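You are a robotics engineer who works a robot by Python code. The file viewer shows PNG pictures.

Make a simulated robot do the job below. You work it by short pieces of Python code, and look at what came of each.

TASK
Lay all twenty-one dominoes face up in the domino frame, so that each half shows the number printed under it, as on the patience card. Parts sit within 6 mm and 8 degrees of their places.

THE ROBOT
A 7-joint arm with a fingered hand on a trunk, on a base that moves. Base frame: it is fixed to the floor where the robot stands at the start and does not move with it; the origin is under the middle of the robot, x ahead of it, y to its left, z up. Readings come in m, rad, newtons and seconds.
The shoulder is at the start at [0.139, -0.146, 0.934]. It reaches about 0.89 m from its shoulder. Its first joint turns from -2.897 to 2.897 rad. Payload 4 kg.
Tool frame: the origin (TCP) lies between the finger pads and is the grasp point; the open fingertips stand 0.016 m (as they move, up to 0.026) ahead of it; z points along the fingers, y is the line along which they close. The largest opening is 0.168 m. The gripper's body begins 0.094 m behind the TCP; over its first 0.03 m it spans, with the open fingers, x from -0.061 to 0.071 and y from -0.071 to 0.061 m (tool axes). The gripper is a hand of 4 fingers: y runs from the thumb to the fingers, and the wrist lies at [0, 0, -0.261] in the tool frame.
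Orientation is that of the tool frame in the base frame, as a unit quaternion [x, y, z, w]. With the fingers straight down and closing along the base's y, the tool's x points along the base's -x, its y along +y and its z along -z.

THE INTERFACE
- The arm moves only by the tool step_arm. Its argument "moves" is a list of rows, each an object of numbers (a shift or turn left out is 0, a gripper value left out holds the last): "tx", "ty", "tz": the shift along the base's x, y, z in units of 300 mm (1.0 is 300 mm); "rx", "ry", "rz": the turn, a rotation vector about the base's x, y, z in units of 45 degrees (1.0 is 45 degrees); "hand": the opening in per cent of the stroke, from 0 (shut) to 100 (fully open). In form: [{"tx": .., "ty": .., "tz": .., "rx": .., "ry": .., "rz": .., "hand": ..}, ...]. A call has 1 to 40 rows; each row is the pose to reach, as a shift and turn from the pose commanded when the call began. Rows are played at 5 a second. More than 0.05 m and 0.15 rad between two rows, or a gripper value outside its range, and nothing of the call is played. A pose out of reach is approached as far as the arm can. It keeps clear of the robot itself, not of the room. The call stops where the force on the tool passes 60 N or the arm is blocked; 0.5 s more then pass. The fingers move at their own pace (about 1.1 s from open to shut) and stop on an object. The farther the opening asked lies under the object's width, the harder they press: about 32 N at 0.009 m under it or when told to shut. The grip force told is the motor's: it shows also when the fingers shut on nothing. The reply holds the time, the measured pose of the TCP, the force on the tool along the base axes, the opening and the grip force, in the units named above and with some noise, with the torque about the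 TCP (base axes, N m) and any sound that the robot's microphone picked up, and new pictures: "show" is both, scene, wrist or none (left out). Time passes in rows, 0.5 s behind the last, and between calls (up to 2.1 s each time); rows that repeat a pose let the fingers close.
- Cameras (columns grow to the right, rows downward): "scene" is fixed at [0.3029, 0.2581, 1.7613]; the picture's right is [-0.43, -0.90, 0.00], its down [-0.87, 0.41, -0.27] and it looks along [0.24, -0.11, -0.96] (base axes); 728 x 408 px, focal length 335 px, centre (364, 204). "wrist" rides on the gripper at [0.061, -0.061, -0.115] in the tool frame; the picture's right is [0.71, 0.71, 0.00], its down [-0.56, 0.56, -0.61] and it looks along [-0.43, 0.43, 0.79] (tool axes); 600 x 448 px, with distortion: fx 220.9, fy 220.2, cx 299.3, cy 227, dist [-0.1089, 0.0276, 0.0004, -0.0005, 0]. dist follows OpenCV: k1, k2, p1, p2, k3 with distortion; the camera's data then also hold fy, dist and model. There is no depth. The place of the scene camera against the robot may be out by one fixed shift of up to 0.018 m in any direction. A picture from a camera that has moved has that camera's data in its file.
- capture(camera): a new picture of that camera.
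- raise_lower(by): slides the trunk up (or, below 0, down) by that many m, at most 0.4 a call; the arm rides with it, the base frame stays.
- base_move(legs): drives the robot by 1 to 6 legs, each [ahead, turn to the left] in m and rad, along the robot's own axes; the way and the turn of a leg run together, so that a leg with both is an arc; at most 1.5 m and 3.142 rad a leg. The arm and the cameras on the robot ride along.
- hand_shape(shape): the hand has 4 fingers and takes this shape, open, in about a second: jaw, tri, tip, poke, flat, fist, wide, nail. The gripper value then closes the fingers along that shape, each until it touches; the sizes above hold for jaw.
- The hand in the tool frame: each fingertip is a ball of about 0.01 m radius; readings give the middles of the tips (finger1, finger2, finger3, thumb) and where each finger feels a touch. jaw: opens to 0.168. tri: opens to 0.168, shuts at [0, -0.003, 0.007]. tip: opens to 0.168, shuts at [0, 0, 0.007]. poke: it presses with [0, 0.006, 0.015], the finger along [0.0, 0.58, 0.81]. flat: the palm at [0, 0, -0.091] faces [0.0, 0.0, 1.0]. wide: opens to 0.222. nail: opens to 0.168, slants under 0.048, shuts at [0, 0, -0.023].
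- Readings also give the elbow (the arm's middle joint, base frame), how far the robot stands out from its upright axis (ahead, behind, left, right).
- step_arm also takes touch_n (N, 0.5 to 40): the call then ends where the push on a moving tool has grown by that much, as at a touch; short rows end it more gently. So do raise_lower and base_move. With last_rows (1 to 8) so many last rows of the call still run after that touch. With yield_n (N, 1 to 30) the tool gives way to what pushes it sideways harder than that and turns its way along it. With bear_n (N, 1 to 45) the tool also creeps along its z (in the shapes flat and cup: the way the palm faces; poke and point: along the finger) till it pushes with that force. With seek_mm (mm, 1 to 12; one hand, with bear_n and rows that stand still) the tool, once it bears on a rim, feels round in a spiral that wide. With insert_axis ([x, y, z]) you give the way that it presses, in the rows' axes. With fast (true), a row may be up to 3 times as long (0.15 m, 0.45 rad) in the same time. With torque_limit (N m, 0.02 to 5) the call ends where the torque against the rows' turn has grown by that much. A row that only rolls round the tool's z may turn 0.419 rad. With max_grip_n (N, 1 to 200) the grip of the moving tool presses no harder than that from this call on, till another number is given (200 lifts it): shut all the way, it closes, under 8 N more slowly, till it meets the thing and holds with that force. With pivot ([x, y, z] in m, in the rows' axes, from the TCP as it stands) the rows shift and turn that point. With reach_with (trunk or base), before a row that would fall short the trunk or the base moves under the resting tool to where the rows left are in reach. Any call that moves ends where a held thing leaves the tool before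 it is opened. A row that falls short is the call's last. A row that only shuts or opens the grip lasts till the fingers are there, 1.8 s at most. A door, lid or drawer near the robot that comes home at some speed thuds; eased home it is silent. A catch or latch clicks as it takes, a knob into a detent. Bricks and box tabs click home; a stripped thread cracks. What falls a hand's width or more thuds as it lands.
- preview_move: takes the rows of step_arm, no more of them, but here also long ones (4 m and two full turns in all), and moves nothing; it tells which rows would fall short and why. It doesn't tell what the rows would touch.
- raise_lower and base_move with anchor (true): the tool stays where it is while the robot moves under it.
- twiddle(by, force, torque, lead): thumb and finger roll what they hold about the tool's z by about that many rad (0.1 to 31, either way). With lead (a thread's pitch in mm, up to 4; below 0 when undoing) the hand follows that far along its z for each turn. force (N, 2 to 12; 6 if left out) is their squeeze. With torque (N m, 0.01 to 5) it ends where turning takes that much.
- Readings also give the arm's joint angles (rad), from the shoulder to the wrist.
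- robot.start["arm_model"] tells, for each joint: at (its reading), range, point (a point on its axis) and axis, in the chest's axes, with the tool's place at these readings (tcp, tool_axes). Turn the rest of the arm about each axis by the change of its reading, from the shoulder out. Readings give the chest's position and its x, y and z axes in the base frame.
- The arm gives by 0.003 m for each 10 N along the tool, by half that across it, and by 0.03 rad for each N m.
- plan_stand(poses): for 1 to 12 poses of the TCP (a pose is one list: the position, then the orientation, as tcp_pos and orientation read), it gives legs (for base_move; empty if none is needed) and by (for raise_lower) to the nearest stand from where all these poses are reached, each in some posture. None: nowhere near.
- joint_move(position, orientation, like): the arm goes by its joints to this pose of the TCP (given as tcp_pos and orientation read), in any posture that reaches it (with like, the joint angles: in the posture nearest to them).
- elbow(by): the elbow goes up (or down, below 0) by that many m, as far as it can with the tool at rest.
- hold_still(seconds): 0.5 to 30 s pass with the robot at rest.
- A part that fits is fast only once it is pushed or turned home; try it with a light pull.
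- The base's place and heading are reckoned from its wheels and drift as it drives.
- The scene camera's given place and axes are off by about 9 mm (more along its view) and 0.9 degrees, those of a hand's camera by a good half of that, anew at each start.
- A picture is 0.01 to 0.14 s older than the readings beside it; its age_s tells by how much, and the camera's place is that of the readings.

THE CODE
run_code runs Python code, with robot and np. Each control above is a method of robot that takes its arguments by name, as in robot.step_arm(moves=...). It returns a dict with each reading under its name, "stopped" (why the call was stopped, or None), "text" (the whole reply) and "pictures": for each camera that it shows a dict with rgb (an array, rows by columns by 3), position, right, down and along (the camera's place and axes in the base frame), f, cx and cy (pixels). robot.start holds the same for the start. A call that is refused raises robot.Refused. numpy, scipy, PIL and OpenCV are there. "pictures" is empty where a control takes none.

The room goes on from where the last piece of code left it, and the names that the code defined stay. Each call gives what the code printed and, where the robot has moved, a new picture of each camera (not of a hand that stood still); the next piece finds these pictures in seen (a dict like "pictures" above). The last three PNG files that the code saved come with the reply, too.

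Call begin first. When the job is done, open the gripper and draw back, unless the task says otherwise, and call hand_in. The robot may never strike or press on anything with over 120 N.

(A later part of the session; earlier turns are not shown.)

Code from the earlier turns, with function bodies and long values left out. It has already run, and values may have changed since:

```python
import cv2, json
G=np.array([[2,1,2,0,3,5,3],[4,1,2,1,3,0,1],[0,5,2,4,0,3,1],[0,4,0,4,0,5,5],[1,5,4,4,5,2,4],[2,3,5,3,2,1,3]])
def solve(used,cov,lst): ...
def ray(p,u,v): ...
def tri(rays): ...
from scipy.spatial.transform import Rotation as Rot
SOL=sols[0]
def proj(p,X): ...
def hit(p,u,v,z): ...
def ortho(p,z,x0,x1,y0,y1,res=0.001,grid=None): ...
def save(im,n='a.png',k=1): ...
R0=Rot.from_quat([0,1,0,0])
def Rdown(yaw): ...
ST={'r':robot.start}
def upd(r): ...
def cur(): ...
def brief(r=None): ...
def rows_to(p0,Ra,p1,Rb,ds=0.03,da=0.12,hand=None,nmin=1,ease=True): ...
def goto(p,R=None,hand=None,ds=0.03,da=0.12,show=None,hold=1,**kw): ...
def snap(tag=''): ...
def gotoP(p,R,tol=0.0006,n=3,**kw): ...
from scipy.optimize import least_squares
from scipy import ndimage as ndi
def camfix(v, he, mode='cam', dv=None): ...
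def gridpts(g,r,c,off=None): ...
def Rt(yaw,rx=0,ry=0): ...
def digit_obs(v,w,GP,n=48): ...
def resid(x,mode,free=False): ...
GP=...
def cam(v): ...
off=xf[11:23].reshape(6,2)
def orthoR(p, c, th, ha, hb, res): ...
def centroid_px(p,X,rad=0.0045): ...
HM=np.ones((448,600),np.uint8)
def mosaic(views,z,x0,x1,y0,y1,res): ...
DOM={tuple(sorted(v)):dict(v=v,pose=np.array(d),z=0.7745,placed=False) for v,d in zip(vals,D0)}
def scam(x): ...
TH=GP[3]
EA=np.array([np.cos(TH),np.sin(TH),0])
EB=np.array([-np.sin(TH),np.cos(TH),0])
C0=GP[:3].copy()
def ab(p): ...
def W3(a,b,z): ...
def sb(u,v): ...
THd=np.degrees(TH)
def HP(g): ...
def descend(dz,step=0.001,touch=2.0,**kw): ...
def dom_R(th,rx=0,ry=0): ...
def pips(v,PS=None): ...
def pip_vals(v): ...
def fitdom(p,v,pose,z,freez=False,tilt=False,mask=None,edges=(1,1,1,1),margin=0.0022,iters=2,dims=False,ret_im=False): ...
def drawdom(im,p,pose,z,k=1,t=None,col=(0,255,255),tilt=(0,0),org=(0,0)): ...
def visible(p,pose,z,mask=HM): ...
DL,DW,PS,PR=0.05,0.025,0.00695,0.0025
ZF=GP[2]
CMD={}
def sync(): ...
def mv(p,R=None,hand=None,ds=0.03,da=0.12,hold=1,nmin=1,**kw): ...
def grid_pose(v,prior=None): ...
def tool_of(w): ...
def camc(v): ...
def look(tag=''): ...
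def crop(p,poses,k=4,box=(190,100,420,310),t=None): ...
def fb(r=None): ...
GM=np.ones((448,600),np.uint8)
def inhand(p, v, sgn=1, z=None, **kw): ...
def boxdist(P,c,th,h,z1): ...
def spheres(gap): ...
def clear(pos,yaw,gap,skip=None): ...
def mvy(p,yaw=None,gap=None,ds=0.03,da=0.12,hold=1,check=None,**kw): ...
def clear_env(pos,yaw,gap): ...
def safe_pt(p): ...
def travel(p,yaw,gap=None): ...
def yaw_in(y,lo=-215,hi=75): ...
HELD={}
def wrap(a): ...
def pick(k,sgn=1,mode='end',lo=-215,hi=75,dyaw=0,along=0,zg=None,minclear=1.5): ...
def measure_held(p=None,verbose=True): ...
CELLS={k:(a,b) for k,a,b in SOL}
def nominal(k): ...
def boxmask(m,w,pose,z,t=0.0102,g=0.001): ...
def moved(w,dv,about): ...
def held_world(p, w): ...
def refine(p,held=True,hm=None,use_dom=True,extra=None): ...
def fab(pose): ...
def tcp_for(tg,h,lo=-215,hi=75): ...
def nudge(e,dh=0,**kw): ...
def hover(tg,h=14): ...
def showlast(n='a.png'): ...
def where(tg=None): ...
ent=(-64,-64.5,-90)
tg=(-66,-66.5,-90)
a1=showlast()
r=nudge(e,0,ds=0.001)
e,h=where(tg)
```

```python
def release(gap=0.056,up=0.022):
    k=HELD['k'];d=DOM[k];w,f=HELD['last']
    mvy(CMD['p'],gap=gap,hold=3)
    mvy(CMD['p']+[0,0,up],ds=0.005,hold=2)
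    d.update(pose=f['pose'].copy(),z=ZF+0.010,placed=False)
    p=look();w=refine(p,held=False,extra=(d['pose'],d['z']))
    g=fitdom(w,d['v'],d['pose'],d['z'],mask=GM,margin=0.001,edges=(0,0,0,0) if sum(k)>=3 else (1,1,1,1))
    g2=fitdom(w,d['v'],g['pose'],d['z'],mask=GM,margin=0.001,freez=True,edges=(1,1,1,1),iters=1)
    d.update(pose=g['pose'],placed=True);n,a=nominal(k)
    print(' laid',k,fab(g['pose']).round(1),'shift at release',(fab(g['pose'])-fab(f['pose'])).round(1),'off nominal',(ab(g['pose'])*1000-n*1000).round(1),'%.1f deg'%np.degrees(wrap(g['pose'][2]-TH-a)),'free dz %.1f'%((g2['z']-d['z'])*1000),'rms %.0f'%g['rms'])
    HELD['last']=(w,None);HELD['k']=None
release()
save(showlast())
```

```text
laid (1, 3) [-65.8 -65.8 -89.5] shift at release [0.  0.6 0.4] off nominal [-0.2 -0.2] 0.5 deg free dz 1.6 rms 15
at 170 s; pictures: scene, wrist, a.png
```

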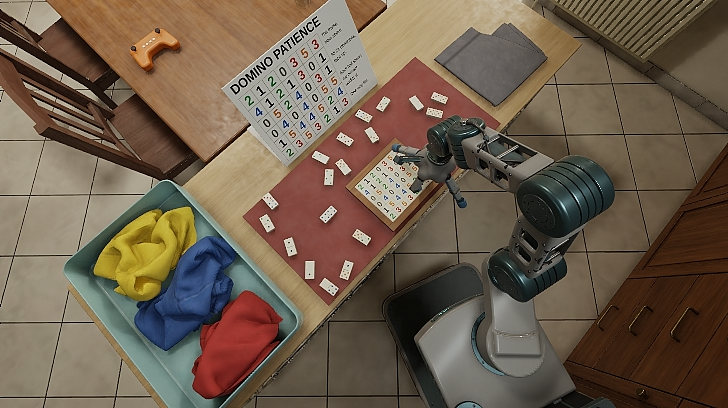

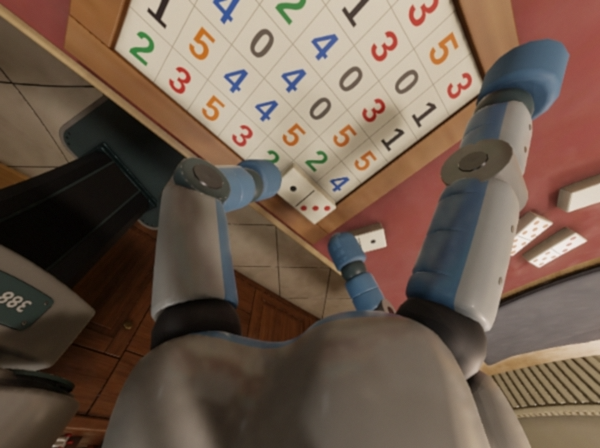

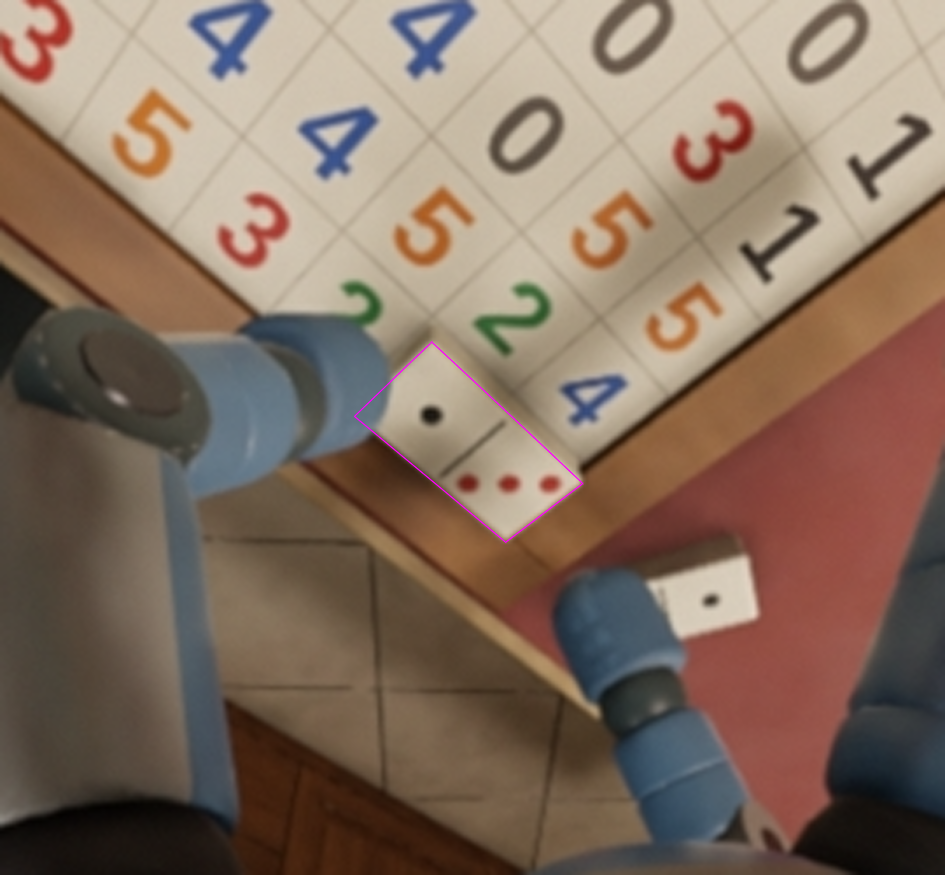

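```python
def place(tg,ent=(0,0),hrel=3.4,tol=(0.45,0.6),hhov=14):
    k=HELD['k'];n,a=nominal(k);tg=(tg[0],tg[1],np.degrees(a))
    assert np.linalg.norm(np.array(tg[:2])-n*1000)<4.5,(tg,n)
    en=(tg[0]+ent[0],tg[1]+ent[1],tg[2])
    e,h=hover(en,hhov)
    assert np.abs(e[:2]).max()<3 and abs(e[2])<4,e
    for i in range(3):
        if np.abs(e[:2]).max()<0.7 and abs(e[2])<0.8: break
        nudge(e*0.85,(hhov-h)*0.5);e,h=where(en)
    r=nudge(e*0.6,hrel-h,ds=0.002,touch_n=2)
    e,h=where(tg)
    if r['stopped']:
        print('  touched at h %.1f'%h);assert h<hrel+1.5
    hor=abs(np.sin(a))>0.5;tl=np.array(tol if hor else tol[::-1])
    for i in range(4):
        if (np.abs(e[:2])<tl).all() and abs(e[2])<0.7 and h<hrel+1: break
        nudge(e*(1 if np.abs(e[:2]).max()>1.2 else 0.75),(hrel-h)*0.5,ds=0.001);e,h=where(tg)
    im=showlast();release();return np.hstack([im,showlast()])
def recheck(w,ks=None,update=False):
    m0=w.get('mask',GM)
    for k,d in DOM.items():
        if d['placed'] and (ks is None or k in ks) and visible(w,d['pose'],d['z'],m0):
            g=fitdom(w,d['v'],d['pose'],d['z'],mask=m0,margin=0.001,edges=(0,0,0,0) if sum(k)>=2 else (1,1,1,1))
            if g:
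                print('   ',k,fab(g['pose']).round(1),'was',fab(d['pose']).round(1))
                if update: d['pose']=g['pose']
pick((2,4),sgn=1)
save(place((-40.0,-66.3),ent=(2,1.5)))
recheck(HELD['last'][0])
```

```text
(2, 4) seen off by [-0.4 -0.4  0.2] rms 15 clear [(18.8, '(1, 4)'), (26.8, '(5, 5)')]
 held gap 0.0482 side z -0.0099 -0.008 touch at grip [None, [-0.0002, 0.0254, 0.0076], None, [-0.0002, -0.0248, 0.0076]]
 in hand [1.09 0.42 8.9 ] ang 90.1 rms 18 | free dz 1.1 tilt [ 3.3 -2.3]
  at [-37.9 -65.1  90. ] h 14.1 marks (12, 1) slip [-0.2 -0. ] -0.3 F [0.16, 0.27, -0.22] touch z [None, 8, None, 9]
  at [-37.4 -64.9  90. ] h 3.3 marks (10, 0) slip [-0.2 -0. ] -0.2 F [-0.34, 0.09, -0.17] touch z [None, 8, None, 9]
  at [-40.5 -66.7  90. ] h 3.2 marks (9, 0) slip [-0.3 -0. ] -0.3 F [0.17, 0.12, -0.3] touch z [None, 8, None, 10]
  at [-39.7 -66.   90. ] h 4.1 marks (9, 0) slip [-0.2 -0.1] -0.3 F [-0.16, -0.02, -0.18] touch z [None, 8, None, 9]
 laid (2, 4) [-38.7 -65.7  90.6] shift at release [1.1 0.3 0.6] off nominal [ 0.7 -0.1] 0.6 deg free dz -0.4 rms 15
at 193 s; pictures: scene, wrist, a.png
```

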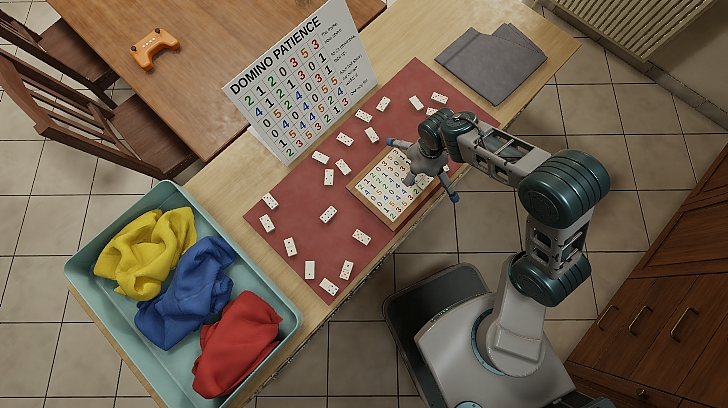

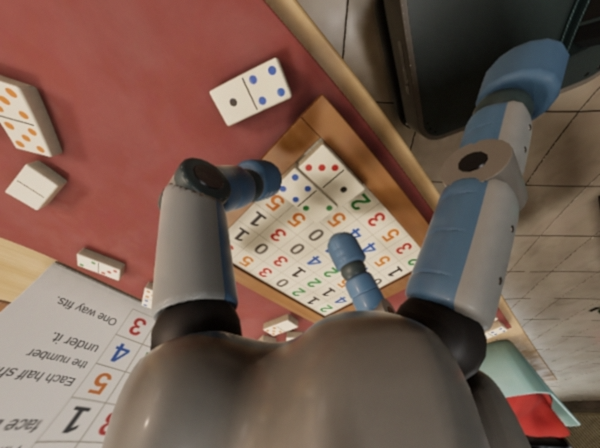

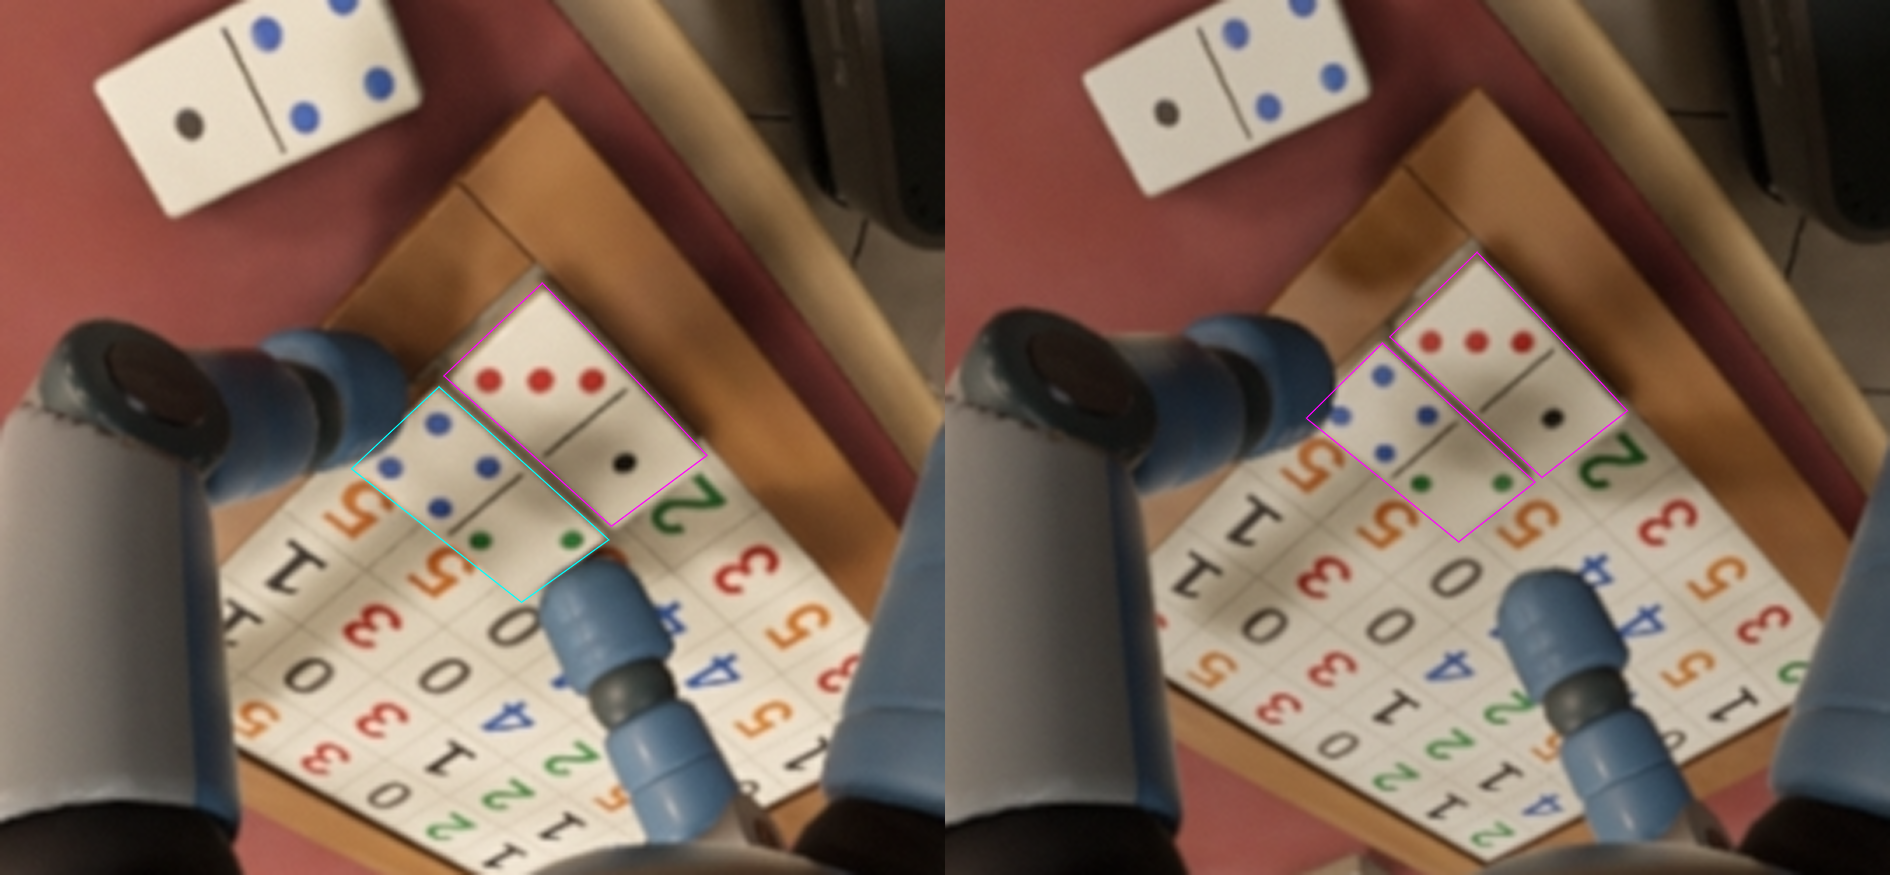

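```python
def visible(p,pose,z,mask=HM):
    Rd=dom_R(pose[2]);cs=np.array([[a*.021,b*.009,0] for a in(-1,-.5,0,.5,1) for b in(-1,0,1)])@Rd.T+[pose[0],pose[1],z]
    uv=np.round(proj(p,cs)).astype(int)
    if (uv<2).any() or (uv[:,0]>597).any() or (uv[:,1]>445).any(): return False
    return mask[uv[:,1],uv[:,0]].all()
def survey(spots,update=True,z=0.83,use_dom=False):
    ws=[]
    for a,b,y in spots:
        travel(W3(a,b,z),y,0.168);mvy(W3(a,b,z),hold=2);ws.append(refine(look(),held=False,hm=HM,use_dom=use_dom))
    print('marks',[w['nd'] for w in ws])
    for k,d in DOM.items():
        if not d['placed']: continue
        gs=[];rays=[]
        for w in ws:
            if visible(w,d['pose'],d['z'],HM):
                g=fitdom(w,d['v'],d['pose'],d['z'],mask=HM,margin=0.001,edges=(0,0,0,0) if sum(k)>=2 else (1,1,1,1))
                if g and np.linalg.norm(g['pose'][:2]-d['pose'][:2])<0.005:
                    gs.append(g['pose']);dd=np.array([*g['pose'][:2],g['z']])-w['position'];rays.append((w['position'],dd/np.linalg.norm(dd)))
        if not gs: print(k,'not seen');continue
        gs=np.array(gs);m=gs.mean(0);n,a=nominal(k)
        s='%s %s was %s n=%d spread %s off %s %.1f deg'%(k,fab(m).round(1),fab(d['pose']).round(1),len(gs),(np.ptp(ab(gs),axis=0)*1000).round(1),((ab(m)-n)*1000).round(1),np.degrees(wrap(m[2]-TH-a)))
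        if len(rays)>1: s+=' top %.1f'%((tri(rays)[0][2]-ZF)*1000)
        print(s)
        if update: d['pose']=m
    return ws
def topview(w,res=0.0003):
    im=orthoR(w,[*C0[:2],ZF+0.010],TH,0.105,0.12,res).copy()
    return im
ws=survey([(-0.02,-0.04,-24),(-0.04,-0.04,-204),(-0.03,-0.04,-114)])
save(np.hstack([topview(w,0.0004) for w in ws]))
```

```text
marks [(32, 0), (24, 0), (29, 0)]
(2, 4) [-39.7 -67.4  90.1] was [-38.7 -65.7  90.6] n=3 spread [2.2 1.1] off [-0.4 -1.8] 0.1 deg top 12.2
(1, 3) [-66.2 -65.8 -90.2] was [-65.8 -65.8 -89.5] n=3 spread [2.2 1. ] off [-0.6 -0.2] -0.2 deg top 12.2
at 208 s; pictures: scene, wrist, a.png
```

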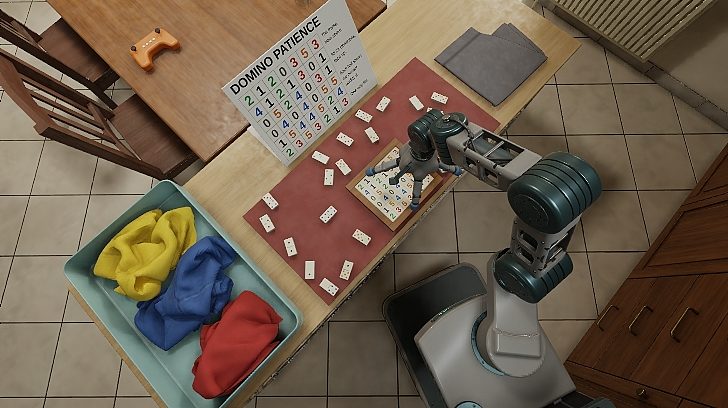

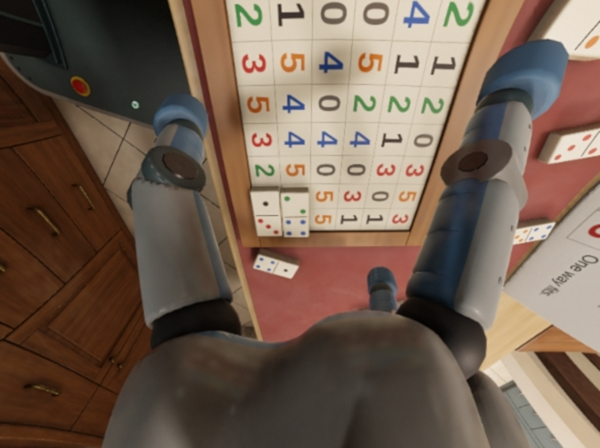

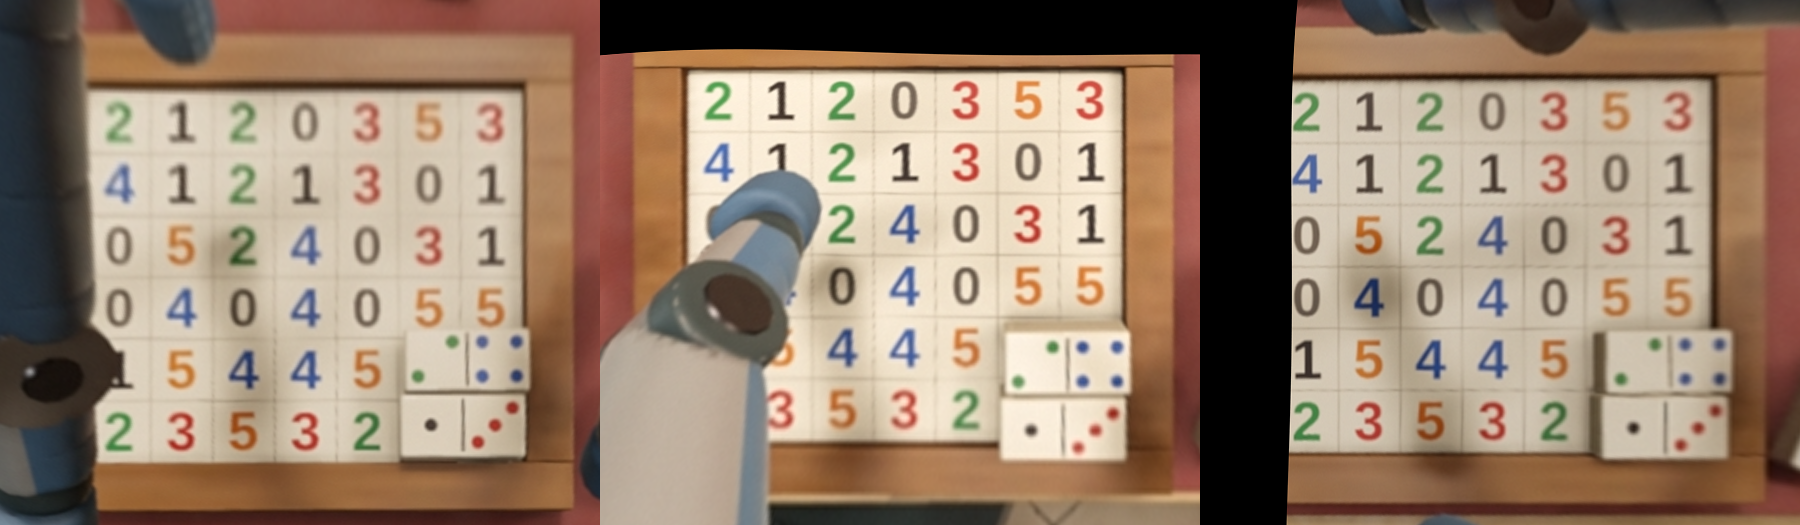

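```python
DT=0.012
for d in DOM.values():
    if d['placed']: d['z']=ZF+DT
def boxmask(m,w,pose,z,t=0.012,g=0.001):
    Rd=dom_R(pose[2]);cs=np.array([[a*(DL/2+g),b*(DW/2+g),c] for a in(-1,0,1) for b in(-1,1) for c in(0,-t)])@Rd.T+[pose[0],pose[1],z]
    uv=proj(w,cs)
    if (uv>-90).all(): cv2.fillConvexPoly(m,cv2.convexHull(np.round(uv).astype(np.int32)),0)
def where(tg=None):
    p=look();X0,a0=HELD['X'].copy(),HELD['ang']
    measure_held(p,False);dX=(HELD['X']-X0)[:2]*1000;da=np.degrees(HELD['ang']-a0)
    if sum(HELD['k'])<2 or(np.abs(dX).max()<0.6 and abs(da)<1.5): HELD['X'],HELD['ang']=X0,a0
    else: print('  (moved in the hand)')
    w=refine(p);pose,z=held_world(p,w);q=fab(pose);h=(z-DT-ZF)*1000
    HELD['last']=(w,dict(pose=pose,z=z));t=ST['r'].get('touch')
    tt=None if not t else [None if x is None else round(x[2]*1000) for x in t]
    print('  at',q.round(1),'h %.1f'%h,'marks',w['nd'],'slip',dX.round(1),round(da,1),'F',ST['r'].get('mean force'),'touch z',tt)
    if tg is not None:
        e=np.array(tg)-q;e[2]=(e[2]+180)%360-180;return e,h
def tcp_for(tg,h,lo=-215,hi=75):
    y=yaw_in(tg[2]+THd-np.degrees(HELD['ang']),lo,hi)
    return W3(tg[0]/1000,tg[1]/1000,ZF+DT+h/1000)-Rdown(y).apply(HELD['X']),y
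def release(gap=0.056,up=0.022):
    k=HELD['k'];d=DOM[k];w,f=HELD['last']
    mvy(CMD['p'],gap=gap,hold=3)
    mvy(CMD['p']+[0,0,up],ds=0.005,hold=2)
    d.update(pose=f['pose'].copy(),z=ZF+DT,placed=False)
    p=look();w=refine(p,held=False,extra=(d['pose'],d['z']))
    g=fitdom(w,d['v'],d['pose'],d['z'],mask=GM,margin=0.001,edges=(0,0,0,0) if sum(k)>=3 else (1,1,1,1))
    d.update(pose=g['pose'],placed=True);n,a=nominal(k)
    print(' laid',k,fab(g['pose']).round(1),'shift at release',(fab(g['pose'])-fab(f['pose'])).round(1),'off nominal',(ab(g['pose'])*1000-n*1000).round(1),'%.1f deg'%np.degrees(wrap(g['pose'][2]-TH-a)),'rms %.0f'%g['rms'])
    HELD['last']=(w,None);HELD['k']=None
def place(tg,ent=(0,0),hrel=1.5,tol=(0.45,0.6),hhov=15):
    k=HELD['k'];n,a=nominal(k);tg=(tg[0],tg[1],np.degrees(a))
    assert np.linalg.norm(np.array(tg[:2])-n*1000)<4.5,(tg,n)
    en=(tg[0]+ent[0],tg[1]+ent[1],tg[2])
    e,h=hover(en,hhov)
    assert np.abs(e[:2]).max()<3 and abs(e[2])<4,e
    for i in range(3):
        if np.abs(e[:2]).max()<0.7 and abs(e[2])<0.8: break
        nudge(e*0.85,(hhov-h)*0.5);e,h=where(en)
    r=nudge(e*0.6,hrel-h,ds=0.002,touch_n=2)
    e,h=where(tg)
    if r['stopped']:
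        print('  touched at h %.1f'%h);assert h<hrel+1.2
    hor=abs(np.sin(a))>0.5;tl=np.array(tol if hor else tol[::-1])
    for i in range(4):
        if (np.abs(e[:2])<tl).all() and abs(e[2])<0.7 and h<hrel+1: break
        nudge(e*(0.9 if np.abs(e[:2]).max()>1.2 else 0.7),(hrel-h)*0.5,ds=0.001);e,h=where(tg)
    im=showlast();release();return np.hstack([im,showlast()])
def topview(w,res=0.0003): return orthoR(w,[*C0[:2],ZF+DT],TH,0.105,0.12,res).copy()
for w in ws: recheck(w)
for k in[(2,4),(1,3)]:
    d=DOM[k];d['pose']=np.mean([fitdom(w,d['v'],d['pose'],d['z'],mask=HM,margin=0.001,edges=(0,0,0,0))['pose'] for w in ws],0);print(k,fab(d['pose']))
```

```text
(2, 4) [-39.5 -66.6  90.2] was [-39.7 -67.4  90.1]
    (1, 3) [-65.6 -65.1 -90.2] was [-66.2 -65.8 -90.2]
    (2, 4) [-39.7 -66.8  90.1] was [-39.7 -67.4  90.1]
    (1, 3) [-65.9 -65.1 -90.4] was [-66.2 -65.8 -90.2]
    (2, 4) [-39.7 -66.7  90.1] was [-39.7 -67.4  90.1]
    (1, 3) [-65.9 -65.  -90.1] was [-66.2 -65.8 -90.2]
(2, 4) [-39.61878134 -66.69885864  90.13565761]
(1, 3) [-65.76227439 -65.04062643 -90.24749426]
at 208 s; pictures: none, as the robot has not moved
```

```python
mvy(CMD['p'],gap=0.034,hold=4)
pick((1,1),sgn=1,mode='side')
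save(np.hstack([crop(HELD['pre'][0],[HELD['pre'][1]]),crop(HELD['view'][0],[HELD['view'][1]])]))
```

```text
(1, 1) seen off by [1.4 2.8 0.2] rms 10 clear [(10.7, '(3, 4)'), (14.8, '(0, 1)')]
 held gap 0.0228 side z -0.0108 -0.0082 touch at grip [None, [0.0001, 0.0123, 0.0077], None, [0.0001, -0.013, 0.0077]]
 in hand [-0.15 -0.01  8.9 ] ang 0.0 rms 9 | free dz -0.6 tilt [ 1.1 -0.8]
at 224 s; pictures: scene, wrist, a.png
```

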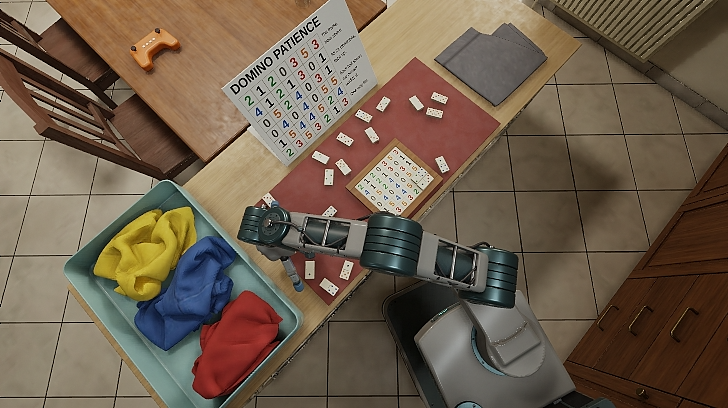

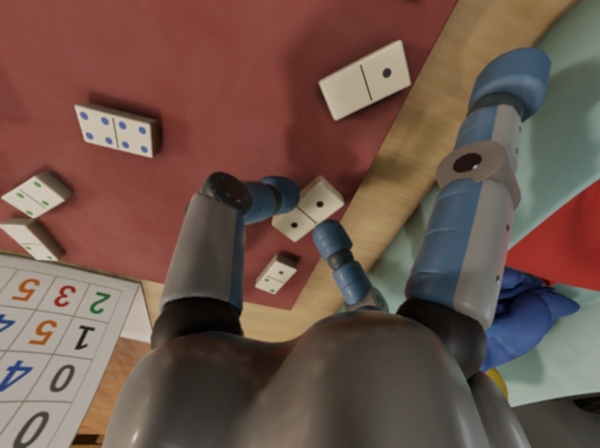

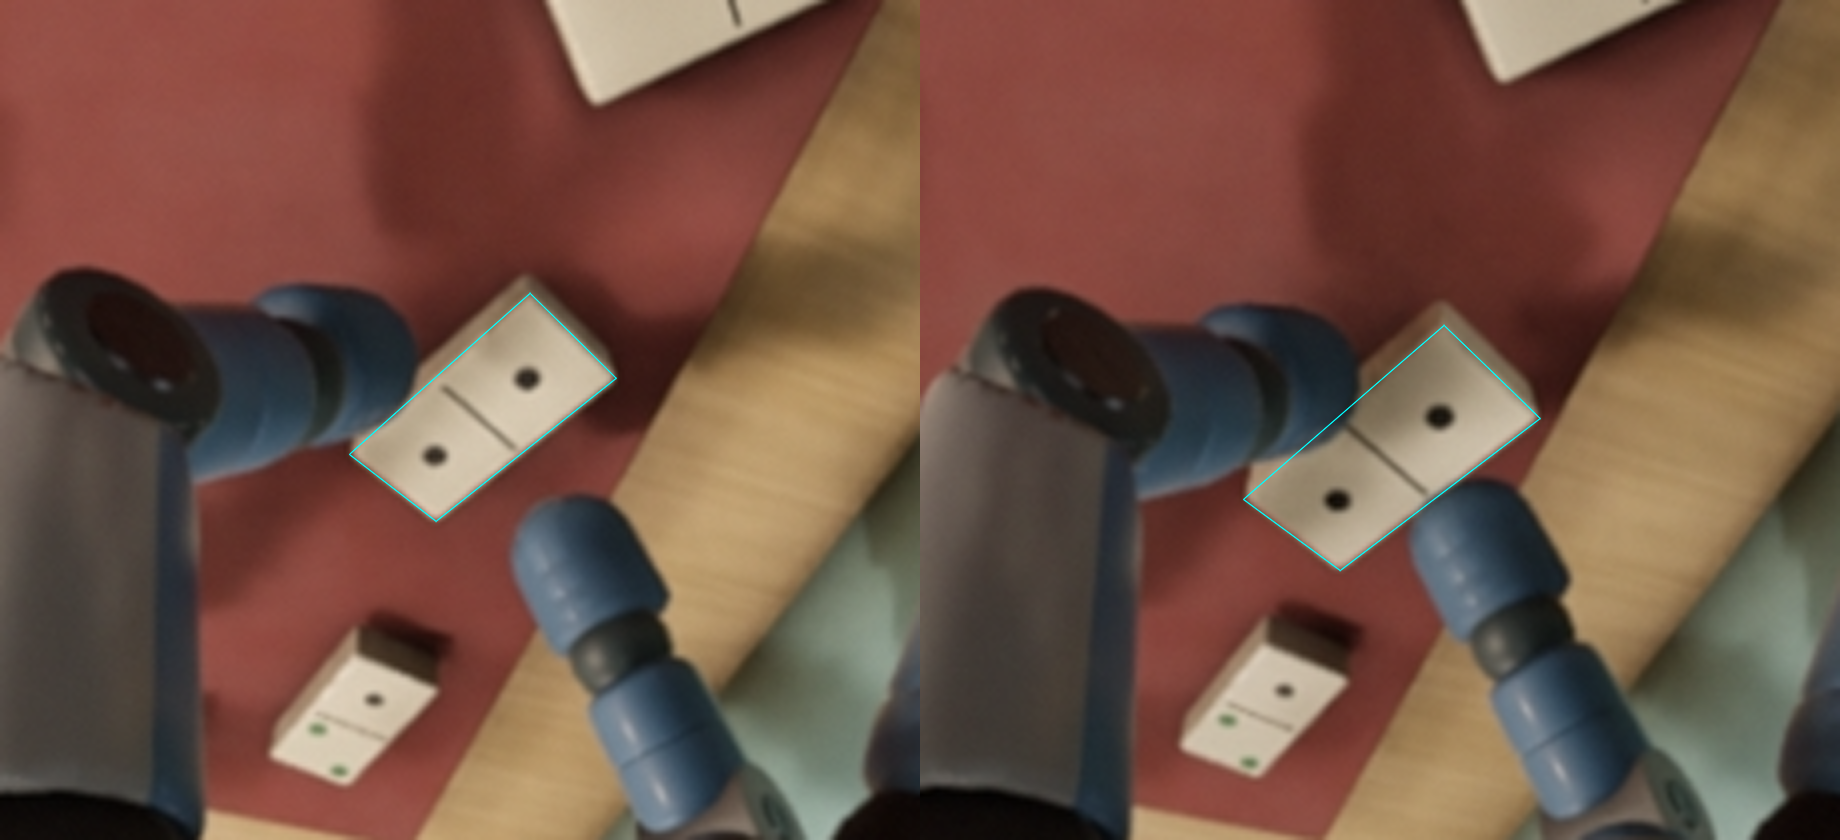

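```python
GM1=GM.copy();GM2=GM.copy()
cv2.fillPoly(GM2,[np.array([(195,168),(280,172),(296,180),(302,195),(294,212),(245,226),(200,226)],np.int32),np.array([(310,235),(318,220),(335,217),(352,235),(388,305),(345,310)],np.int32)][:1],0)
cv2.fillPoly(GM2,[np.array([(310,235),(318,220),(335,217),(352,235),(388,305),(345,310)],np.int32)],0)
def place(tg,ent=(0,0),hrel=1.5,tol=(0.45,0.6),hhov=15,h1=None):
    global GM
    k=HELD['k'];n,a=nominal(k);tg=(tg[0],tg[1],np.degrees(a));GM=GM1 if HELD['mode']=='end' else GM2
    assert np.linalg.norm(np.array(tg[:2])-n*1000)<4.5,(tg,n)
    en=(tg[0]+ent[0],tg[1]+ent[1],tg[2])
    e,h=hover(en,hhov)
    assert np.abs(e[:2]).max()<3 and abs(e[2])<4,e
    for i in range(3):
        if np.abs(e[:2]).max()<0.7 and abs(e[2])<0.8: break
        nudge(e*0.85,(hhov-h)*0.5);e,h=where(en)
    hor=abs(np.sin(a))>0.5;tl=np.array(tol if hor else tol[::-1])
    for hh in([h1] if h1 else[])+[hrel]:
        r=nudge(e*0.6,hh-h,ds=0.002,touch_n=2)
        e,h=where(tg)
        if r['stopped']:
            print('  touched at h %.1f'%h);assert h<hh+1.2
        for i in range(4):
            if (np.abs(e[:2])<tl).all() and abs(e[2])<0.7 and h<hh+1: break
            nudge(e*(0.9 if np.abs(e[:2]).max()>1.2 else 0.7),(hh-h)*0.5,ds=0.001);e,h=where(tg)
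    im=showlast();release(0.056 if HELD['mode']=='end' else 0.031);GM=GM1;return np.hstack([im,showlast()])
save(place((27.0,-79.0),ent=(0,1.5)))
```

```text
at [ 27.3 -77.7  -0.3] h 15.1 marks (5, 1) slip [-0. -0.] -0.1 F [0.3, 0.39, -0.64] touch z [None, 8, None, 9]
  at [ 27.6 -78.   -0.2] h 1.3 marks (3, 1) slip [ 0. -0.] -0.3 F [0.53, 0.08, 0.02] touch z [None, 8, None, 9]
  at [ 26.9 -78.5   0.2] h 1.5 marks (3, 1) slip [-0. -0.] -0.4 F [-0.24, -0.06, -0.42] touch z [None, 8, None, 9]
  at [ 26.9 -78.6   0.1] h 1.6 marks (3, 1) slip [ 0. -0.] -0.3 F [0.1, -0.15, -0.3] touch z [None, 8, None, 9]
 laid (1, 1) [ 26.9 -79.4  -0.2] shift at release [-0.  -0.9 -0.4] off nominal [ 0.7 -0.8] -0.2 deg rms 13
at 236 s; pictures: scene, wrist, a.png
```

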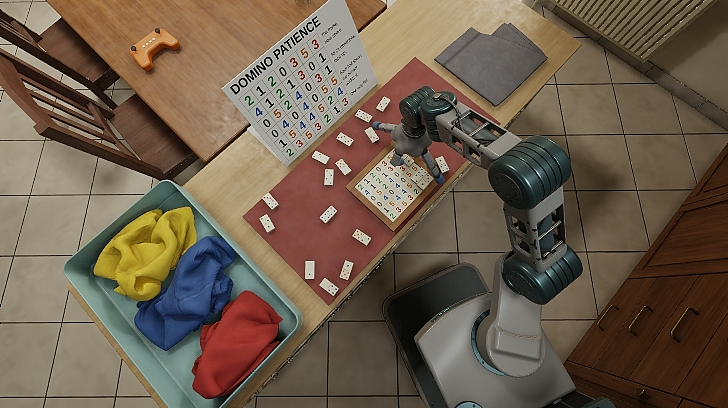

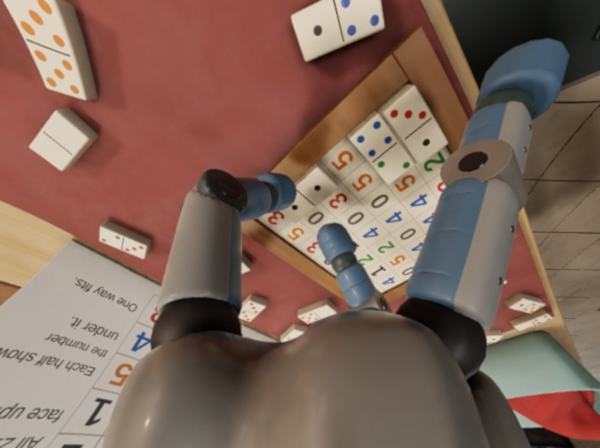

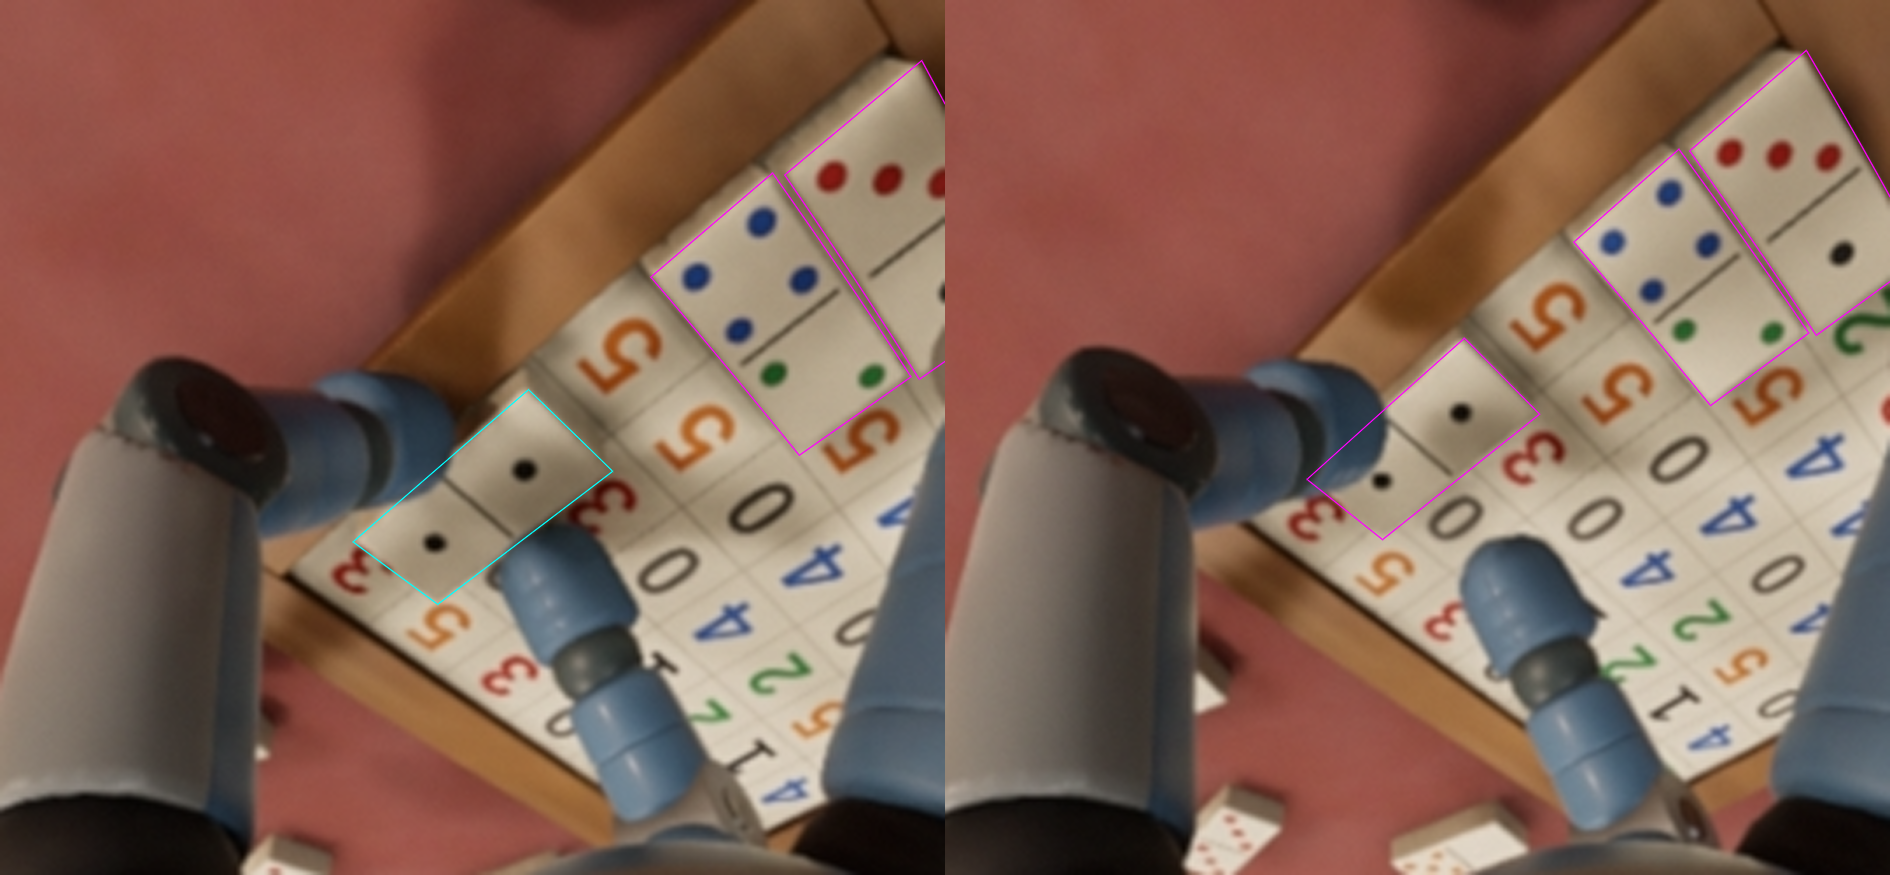

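```python
def digit_obs(v,w,GP,n=48):
    a,b=np.meshgrid((np.arange(7*n)+.5)/n-.5,(np.arange(6*n)+.5)/n-.5)
    uv=proj(w,gridpts(GP,b,a)).astype(np.float32)
    im=cv2.remap(v['rgb'],uv[...,0],uv[...,1],cv2.INTER_CUBIC);O=[]
    for r in range(6):
        for c in range(7):
            pt=im[r*n+3:(r+1)*n-3,c*n+6:(c+1)*n-6].astype(float).min(-1)
            yy,xx=np.mgrid[:pt.shape[0],:pt.shape[1]]/20.-1;bm=np.ones(pt.shape,bool);bm[2:-2,2:-2]=False
            A=np.stack([xx*0+1,xx,yy,xx*yy],-1);bg=A@np.linalg.lstsq(A[bm],pt[bm],rcond=None)[0]
            if bg.min()<55: continue
            q=pt/bg
            if np.percentile(q[bm],2)<0.8 or np.percentile(q[bm],98)>1.2: continue
            ww=np.clip(0.83-q,0,None)
            if ww.sum()<15: continue
            cy,cx=ndi.center_of_mass(ww);cy+=r*n+3;cx+=c*n+6
            u=proj(w,gridpts(GP,np.array((cy+.5)/n-.5),np.array((cx+.5)/n-.5)))
            O.append((r,c,u[0],u[1]))
    return O,im
w=refine(HELD['last'][0],held=False,hm=GM2,use_dom=False);print(w['nd'],(w['dv']*1000).round(2))
def place_clear(k,tg,yaw,h=1.5,gap=0.056):
    c=W3(tg[0]/1000,tg[1]/1000,ZF+DT+h/1000+0.0089)
    return [x for x in clear(c,yaw,gap,k)]
print(place_clear((0,3),(27,-53),THd-90))
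pick((0,3),sgn=1)
save(np.hstack([crop(HELD['pre'][0],[HELD['pre'][1]]),crop(HELD['view'][0],[HELD['view'][1]])]))
```

```text
(9, 0) [-0.25  0.13 -0.17 -0.48 -0.39 -1.  ]
[(5.0, '(2, 4)'), (8.9, '(1, 1)'), (26.4, '(1, 3)')]
(0, 3) seen off by [1.3 0.7 0.6] rms 9 clear [(3.4, '(4, 5)'), (8.2, 'frame')]
 held gap 0.0467 side z -0.0077 -0.0102 touch at grip [None, [0.0003, 0.0253, 0.0088], None, [0.0007, -0.0254, 0.0088]]
 in hand [ 0.51 -0.47  8.9 ] ang 89.9 rms 9 | free dz -0.1 tilt [ 1.4 -3.3]
at 248 s; pictures: scene, wrist, a.png
```

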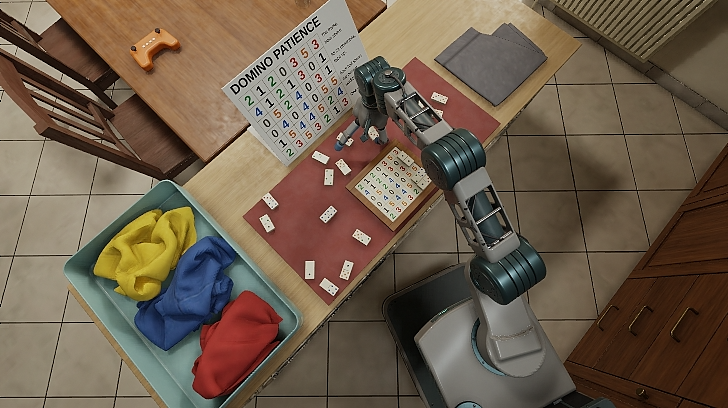

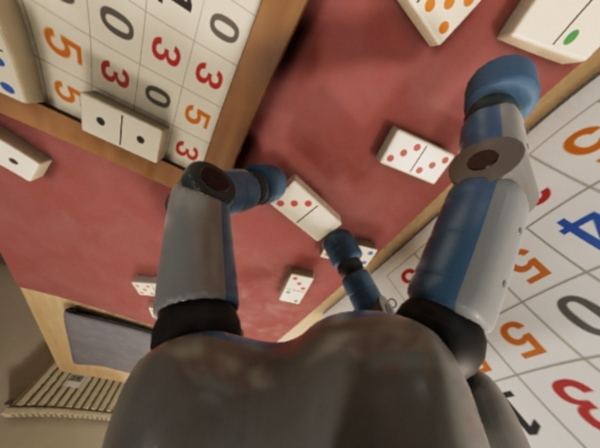

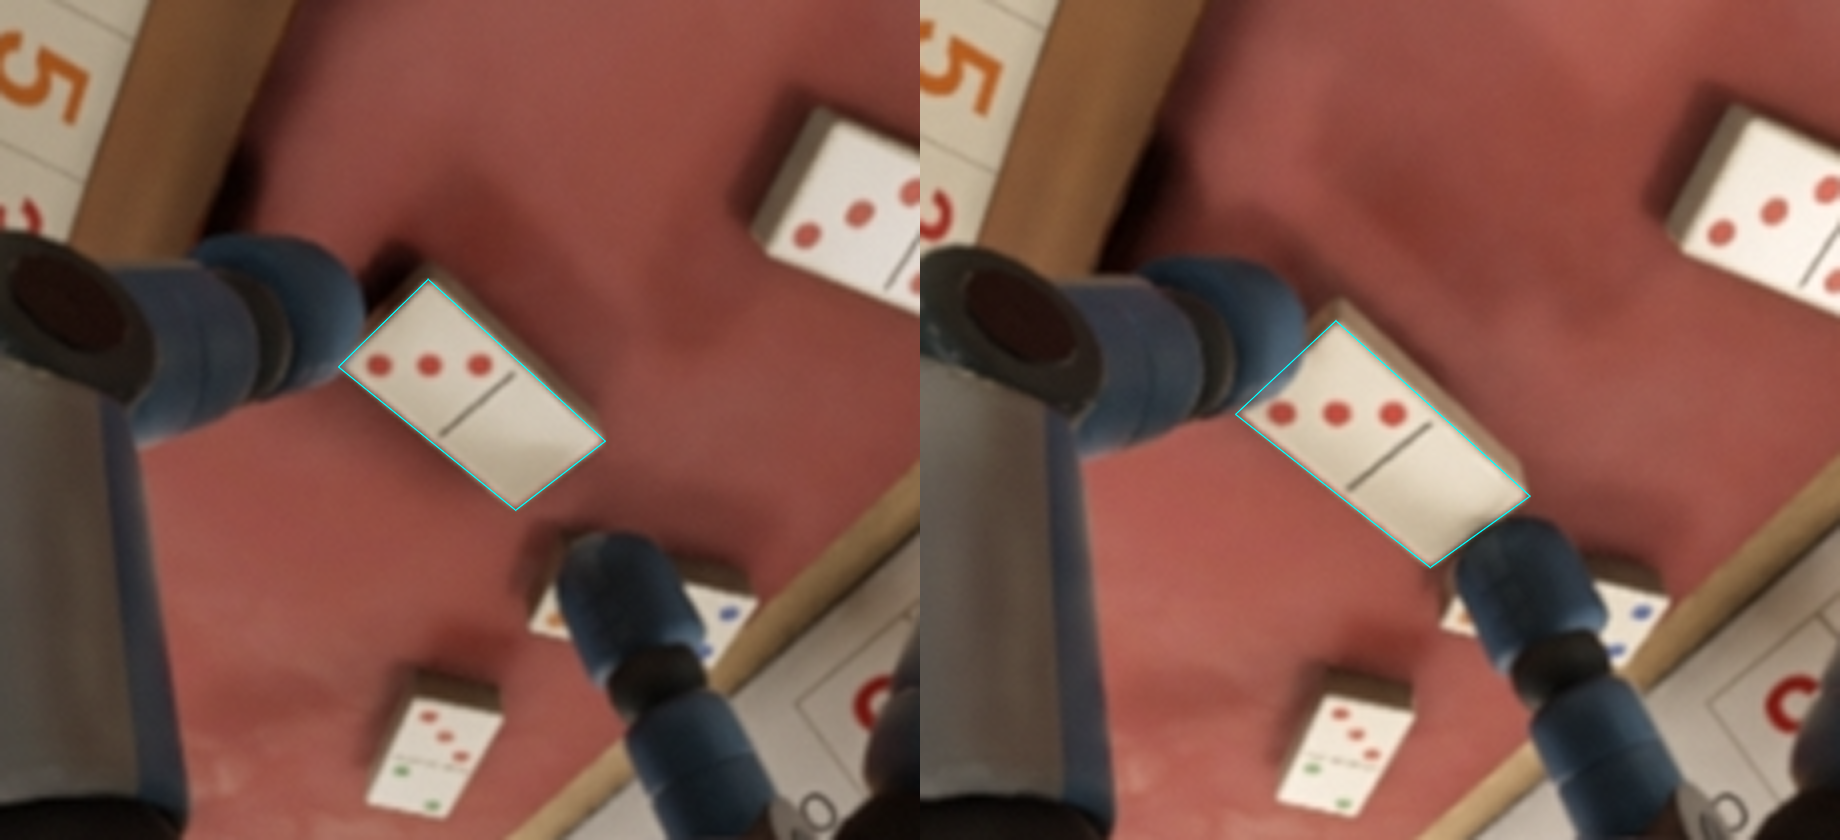

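```python
save(place((27.0,-53.2),ent=(0,2)))
recheck(HELD['last'][0])
for k in[(3,5),(5,5),(0,0)]:
    d=DOM[k];y=np.degrees(d['pose'][2]);c=np.array([*d['pose'][:2],0.7822])
    print(k,'end',clear(c,y-90,0.058,k),' | side',clear(c,y,0.034,k))
```

```text
at [ 27.2 -51.5  -0.2] h 15.2 marks (19, 0) slip [-0.1  0.5] 0.2 F [0.08, 0.09, -0.66] touch z [None, 9, None, 9]
  at [ 26.1 -51.5  -0.2] h 1.6 marks (18, 1) slip [0.1 0.5] 0.1 F [0.26, -0.12, -0.29] touch z [None, 9, None, 9]
  at [ 27.3 -52.6  -0.1] h 1.4 marks (18, 1) slip [0.1 0.5] 0.4 F [0.03, 0.05, 0.15] touch z [None, 9, None, 9]
  at [ 26.7 -53.3   0.3] h 1.1 marks (18, 0) slip [0.1 0.5] 0.3 F [-0.49, -0.11, -0.22] touch z [None, 9, None, 9]
 laid (0, 3) [ 27.5 -53.5   0.2] shift at release [ 0.9 -0.2 -0.1] off nominal [ 1.3 -1. ] 0.2 deg rms 10
    (1, 3) [-65.7 -65.  -90.1] was [-65.8 -65.  -90.2]
(3, 5) end [(0.2, 'cloth'), (27.2, '(0, 0)'), (31.5, '(5, 5)')]  | side [(4.3, '(5, 5)'), (26.8, '(0, 0)'), (47.6, 'cloth')]
(5, 5) end [(-1.9, '(0, 0)'), (32.7, '(3, 5)'), (34.8, 'cloth')]  | side [(4.0, '(3, 5)'), (20.9, '(2, 3)'), (28.6, '(0, 0)')]
(0, 0) end [(0.6, '(5, 5)'), (26.8, '(2, 3)'), (31.5, '(3, 5)')]  | side [(10.9, '(3, 5)'), (24.9, '(5, 5)'), (50.0, '(2, 3)')]
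at 259 s; pictures: scene, wrist, a.png
```

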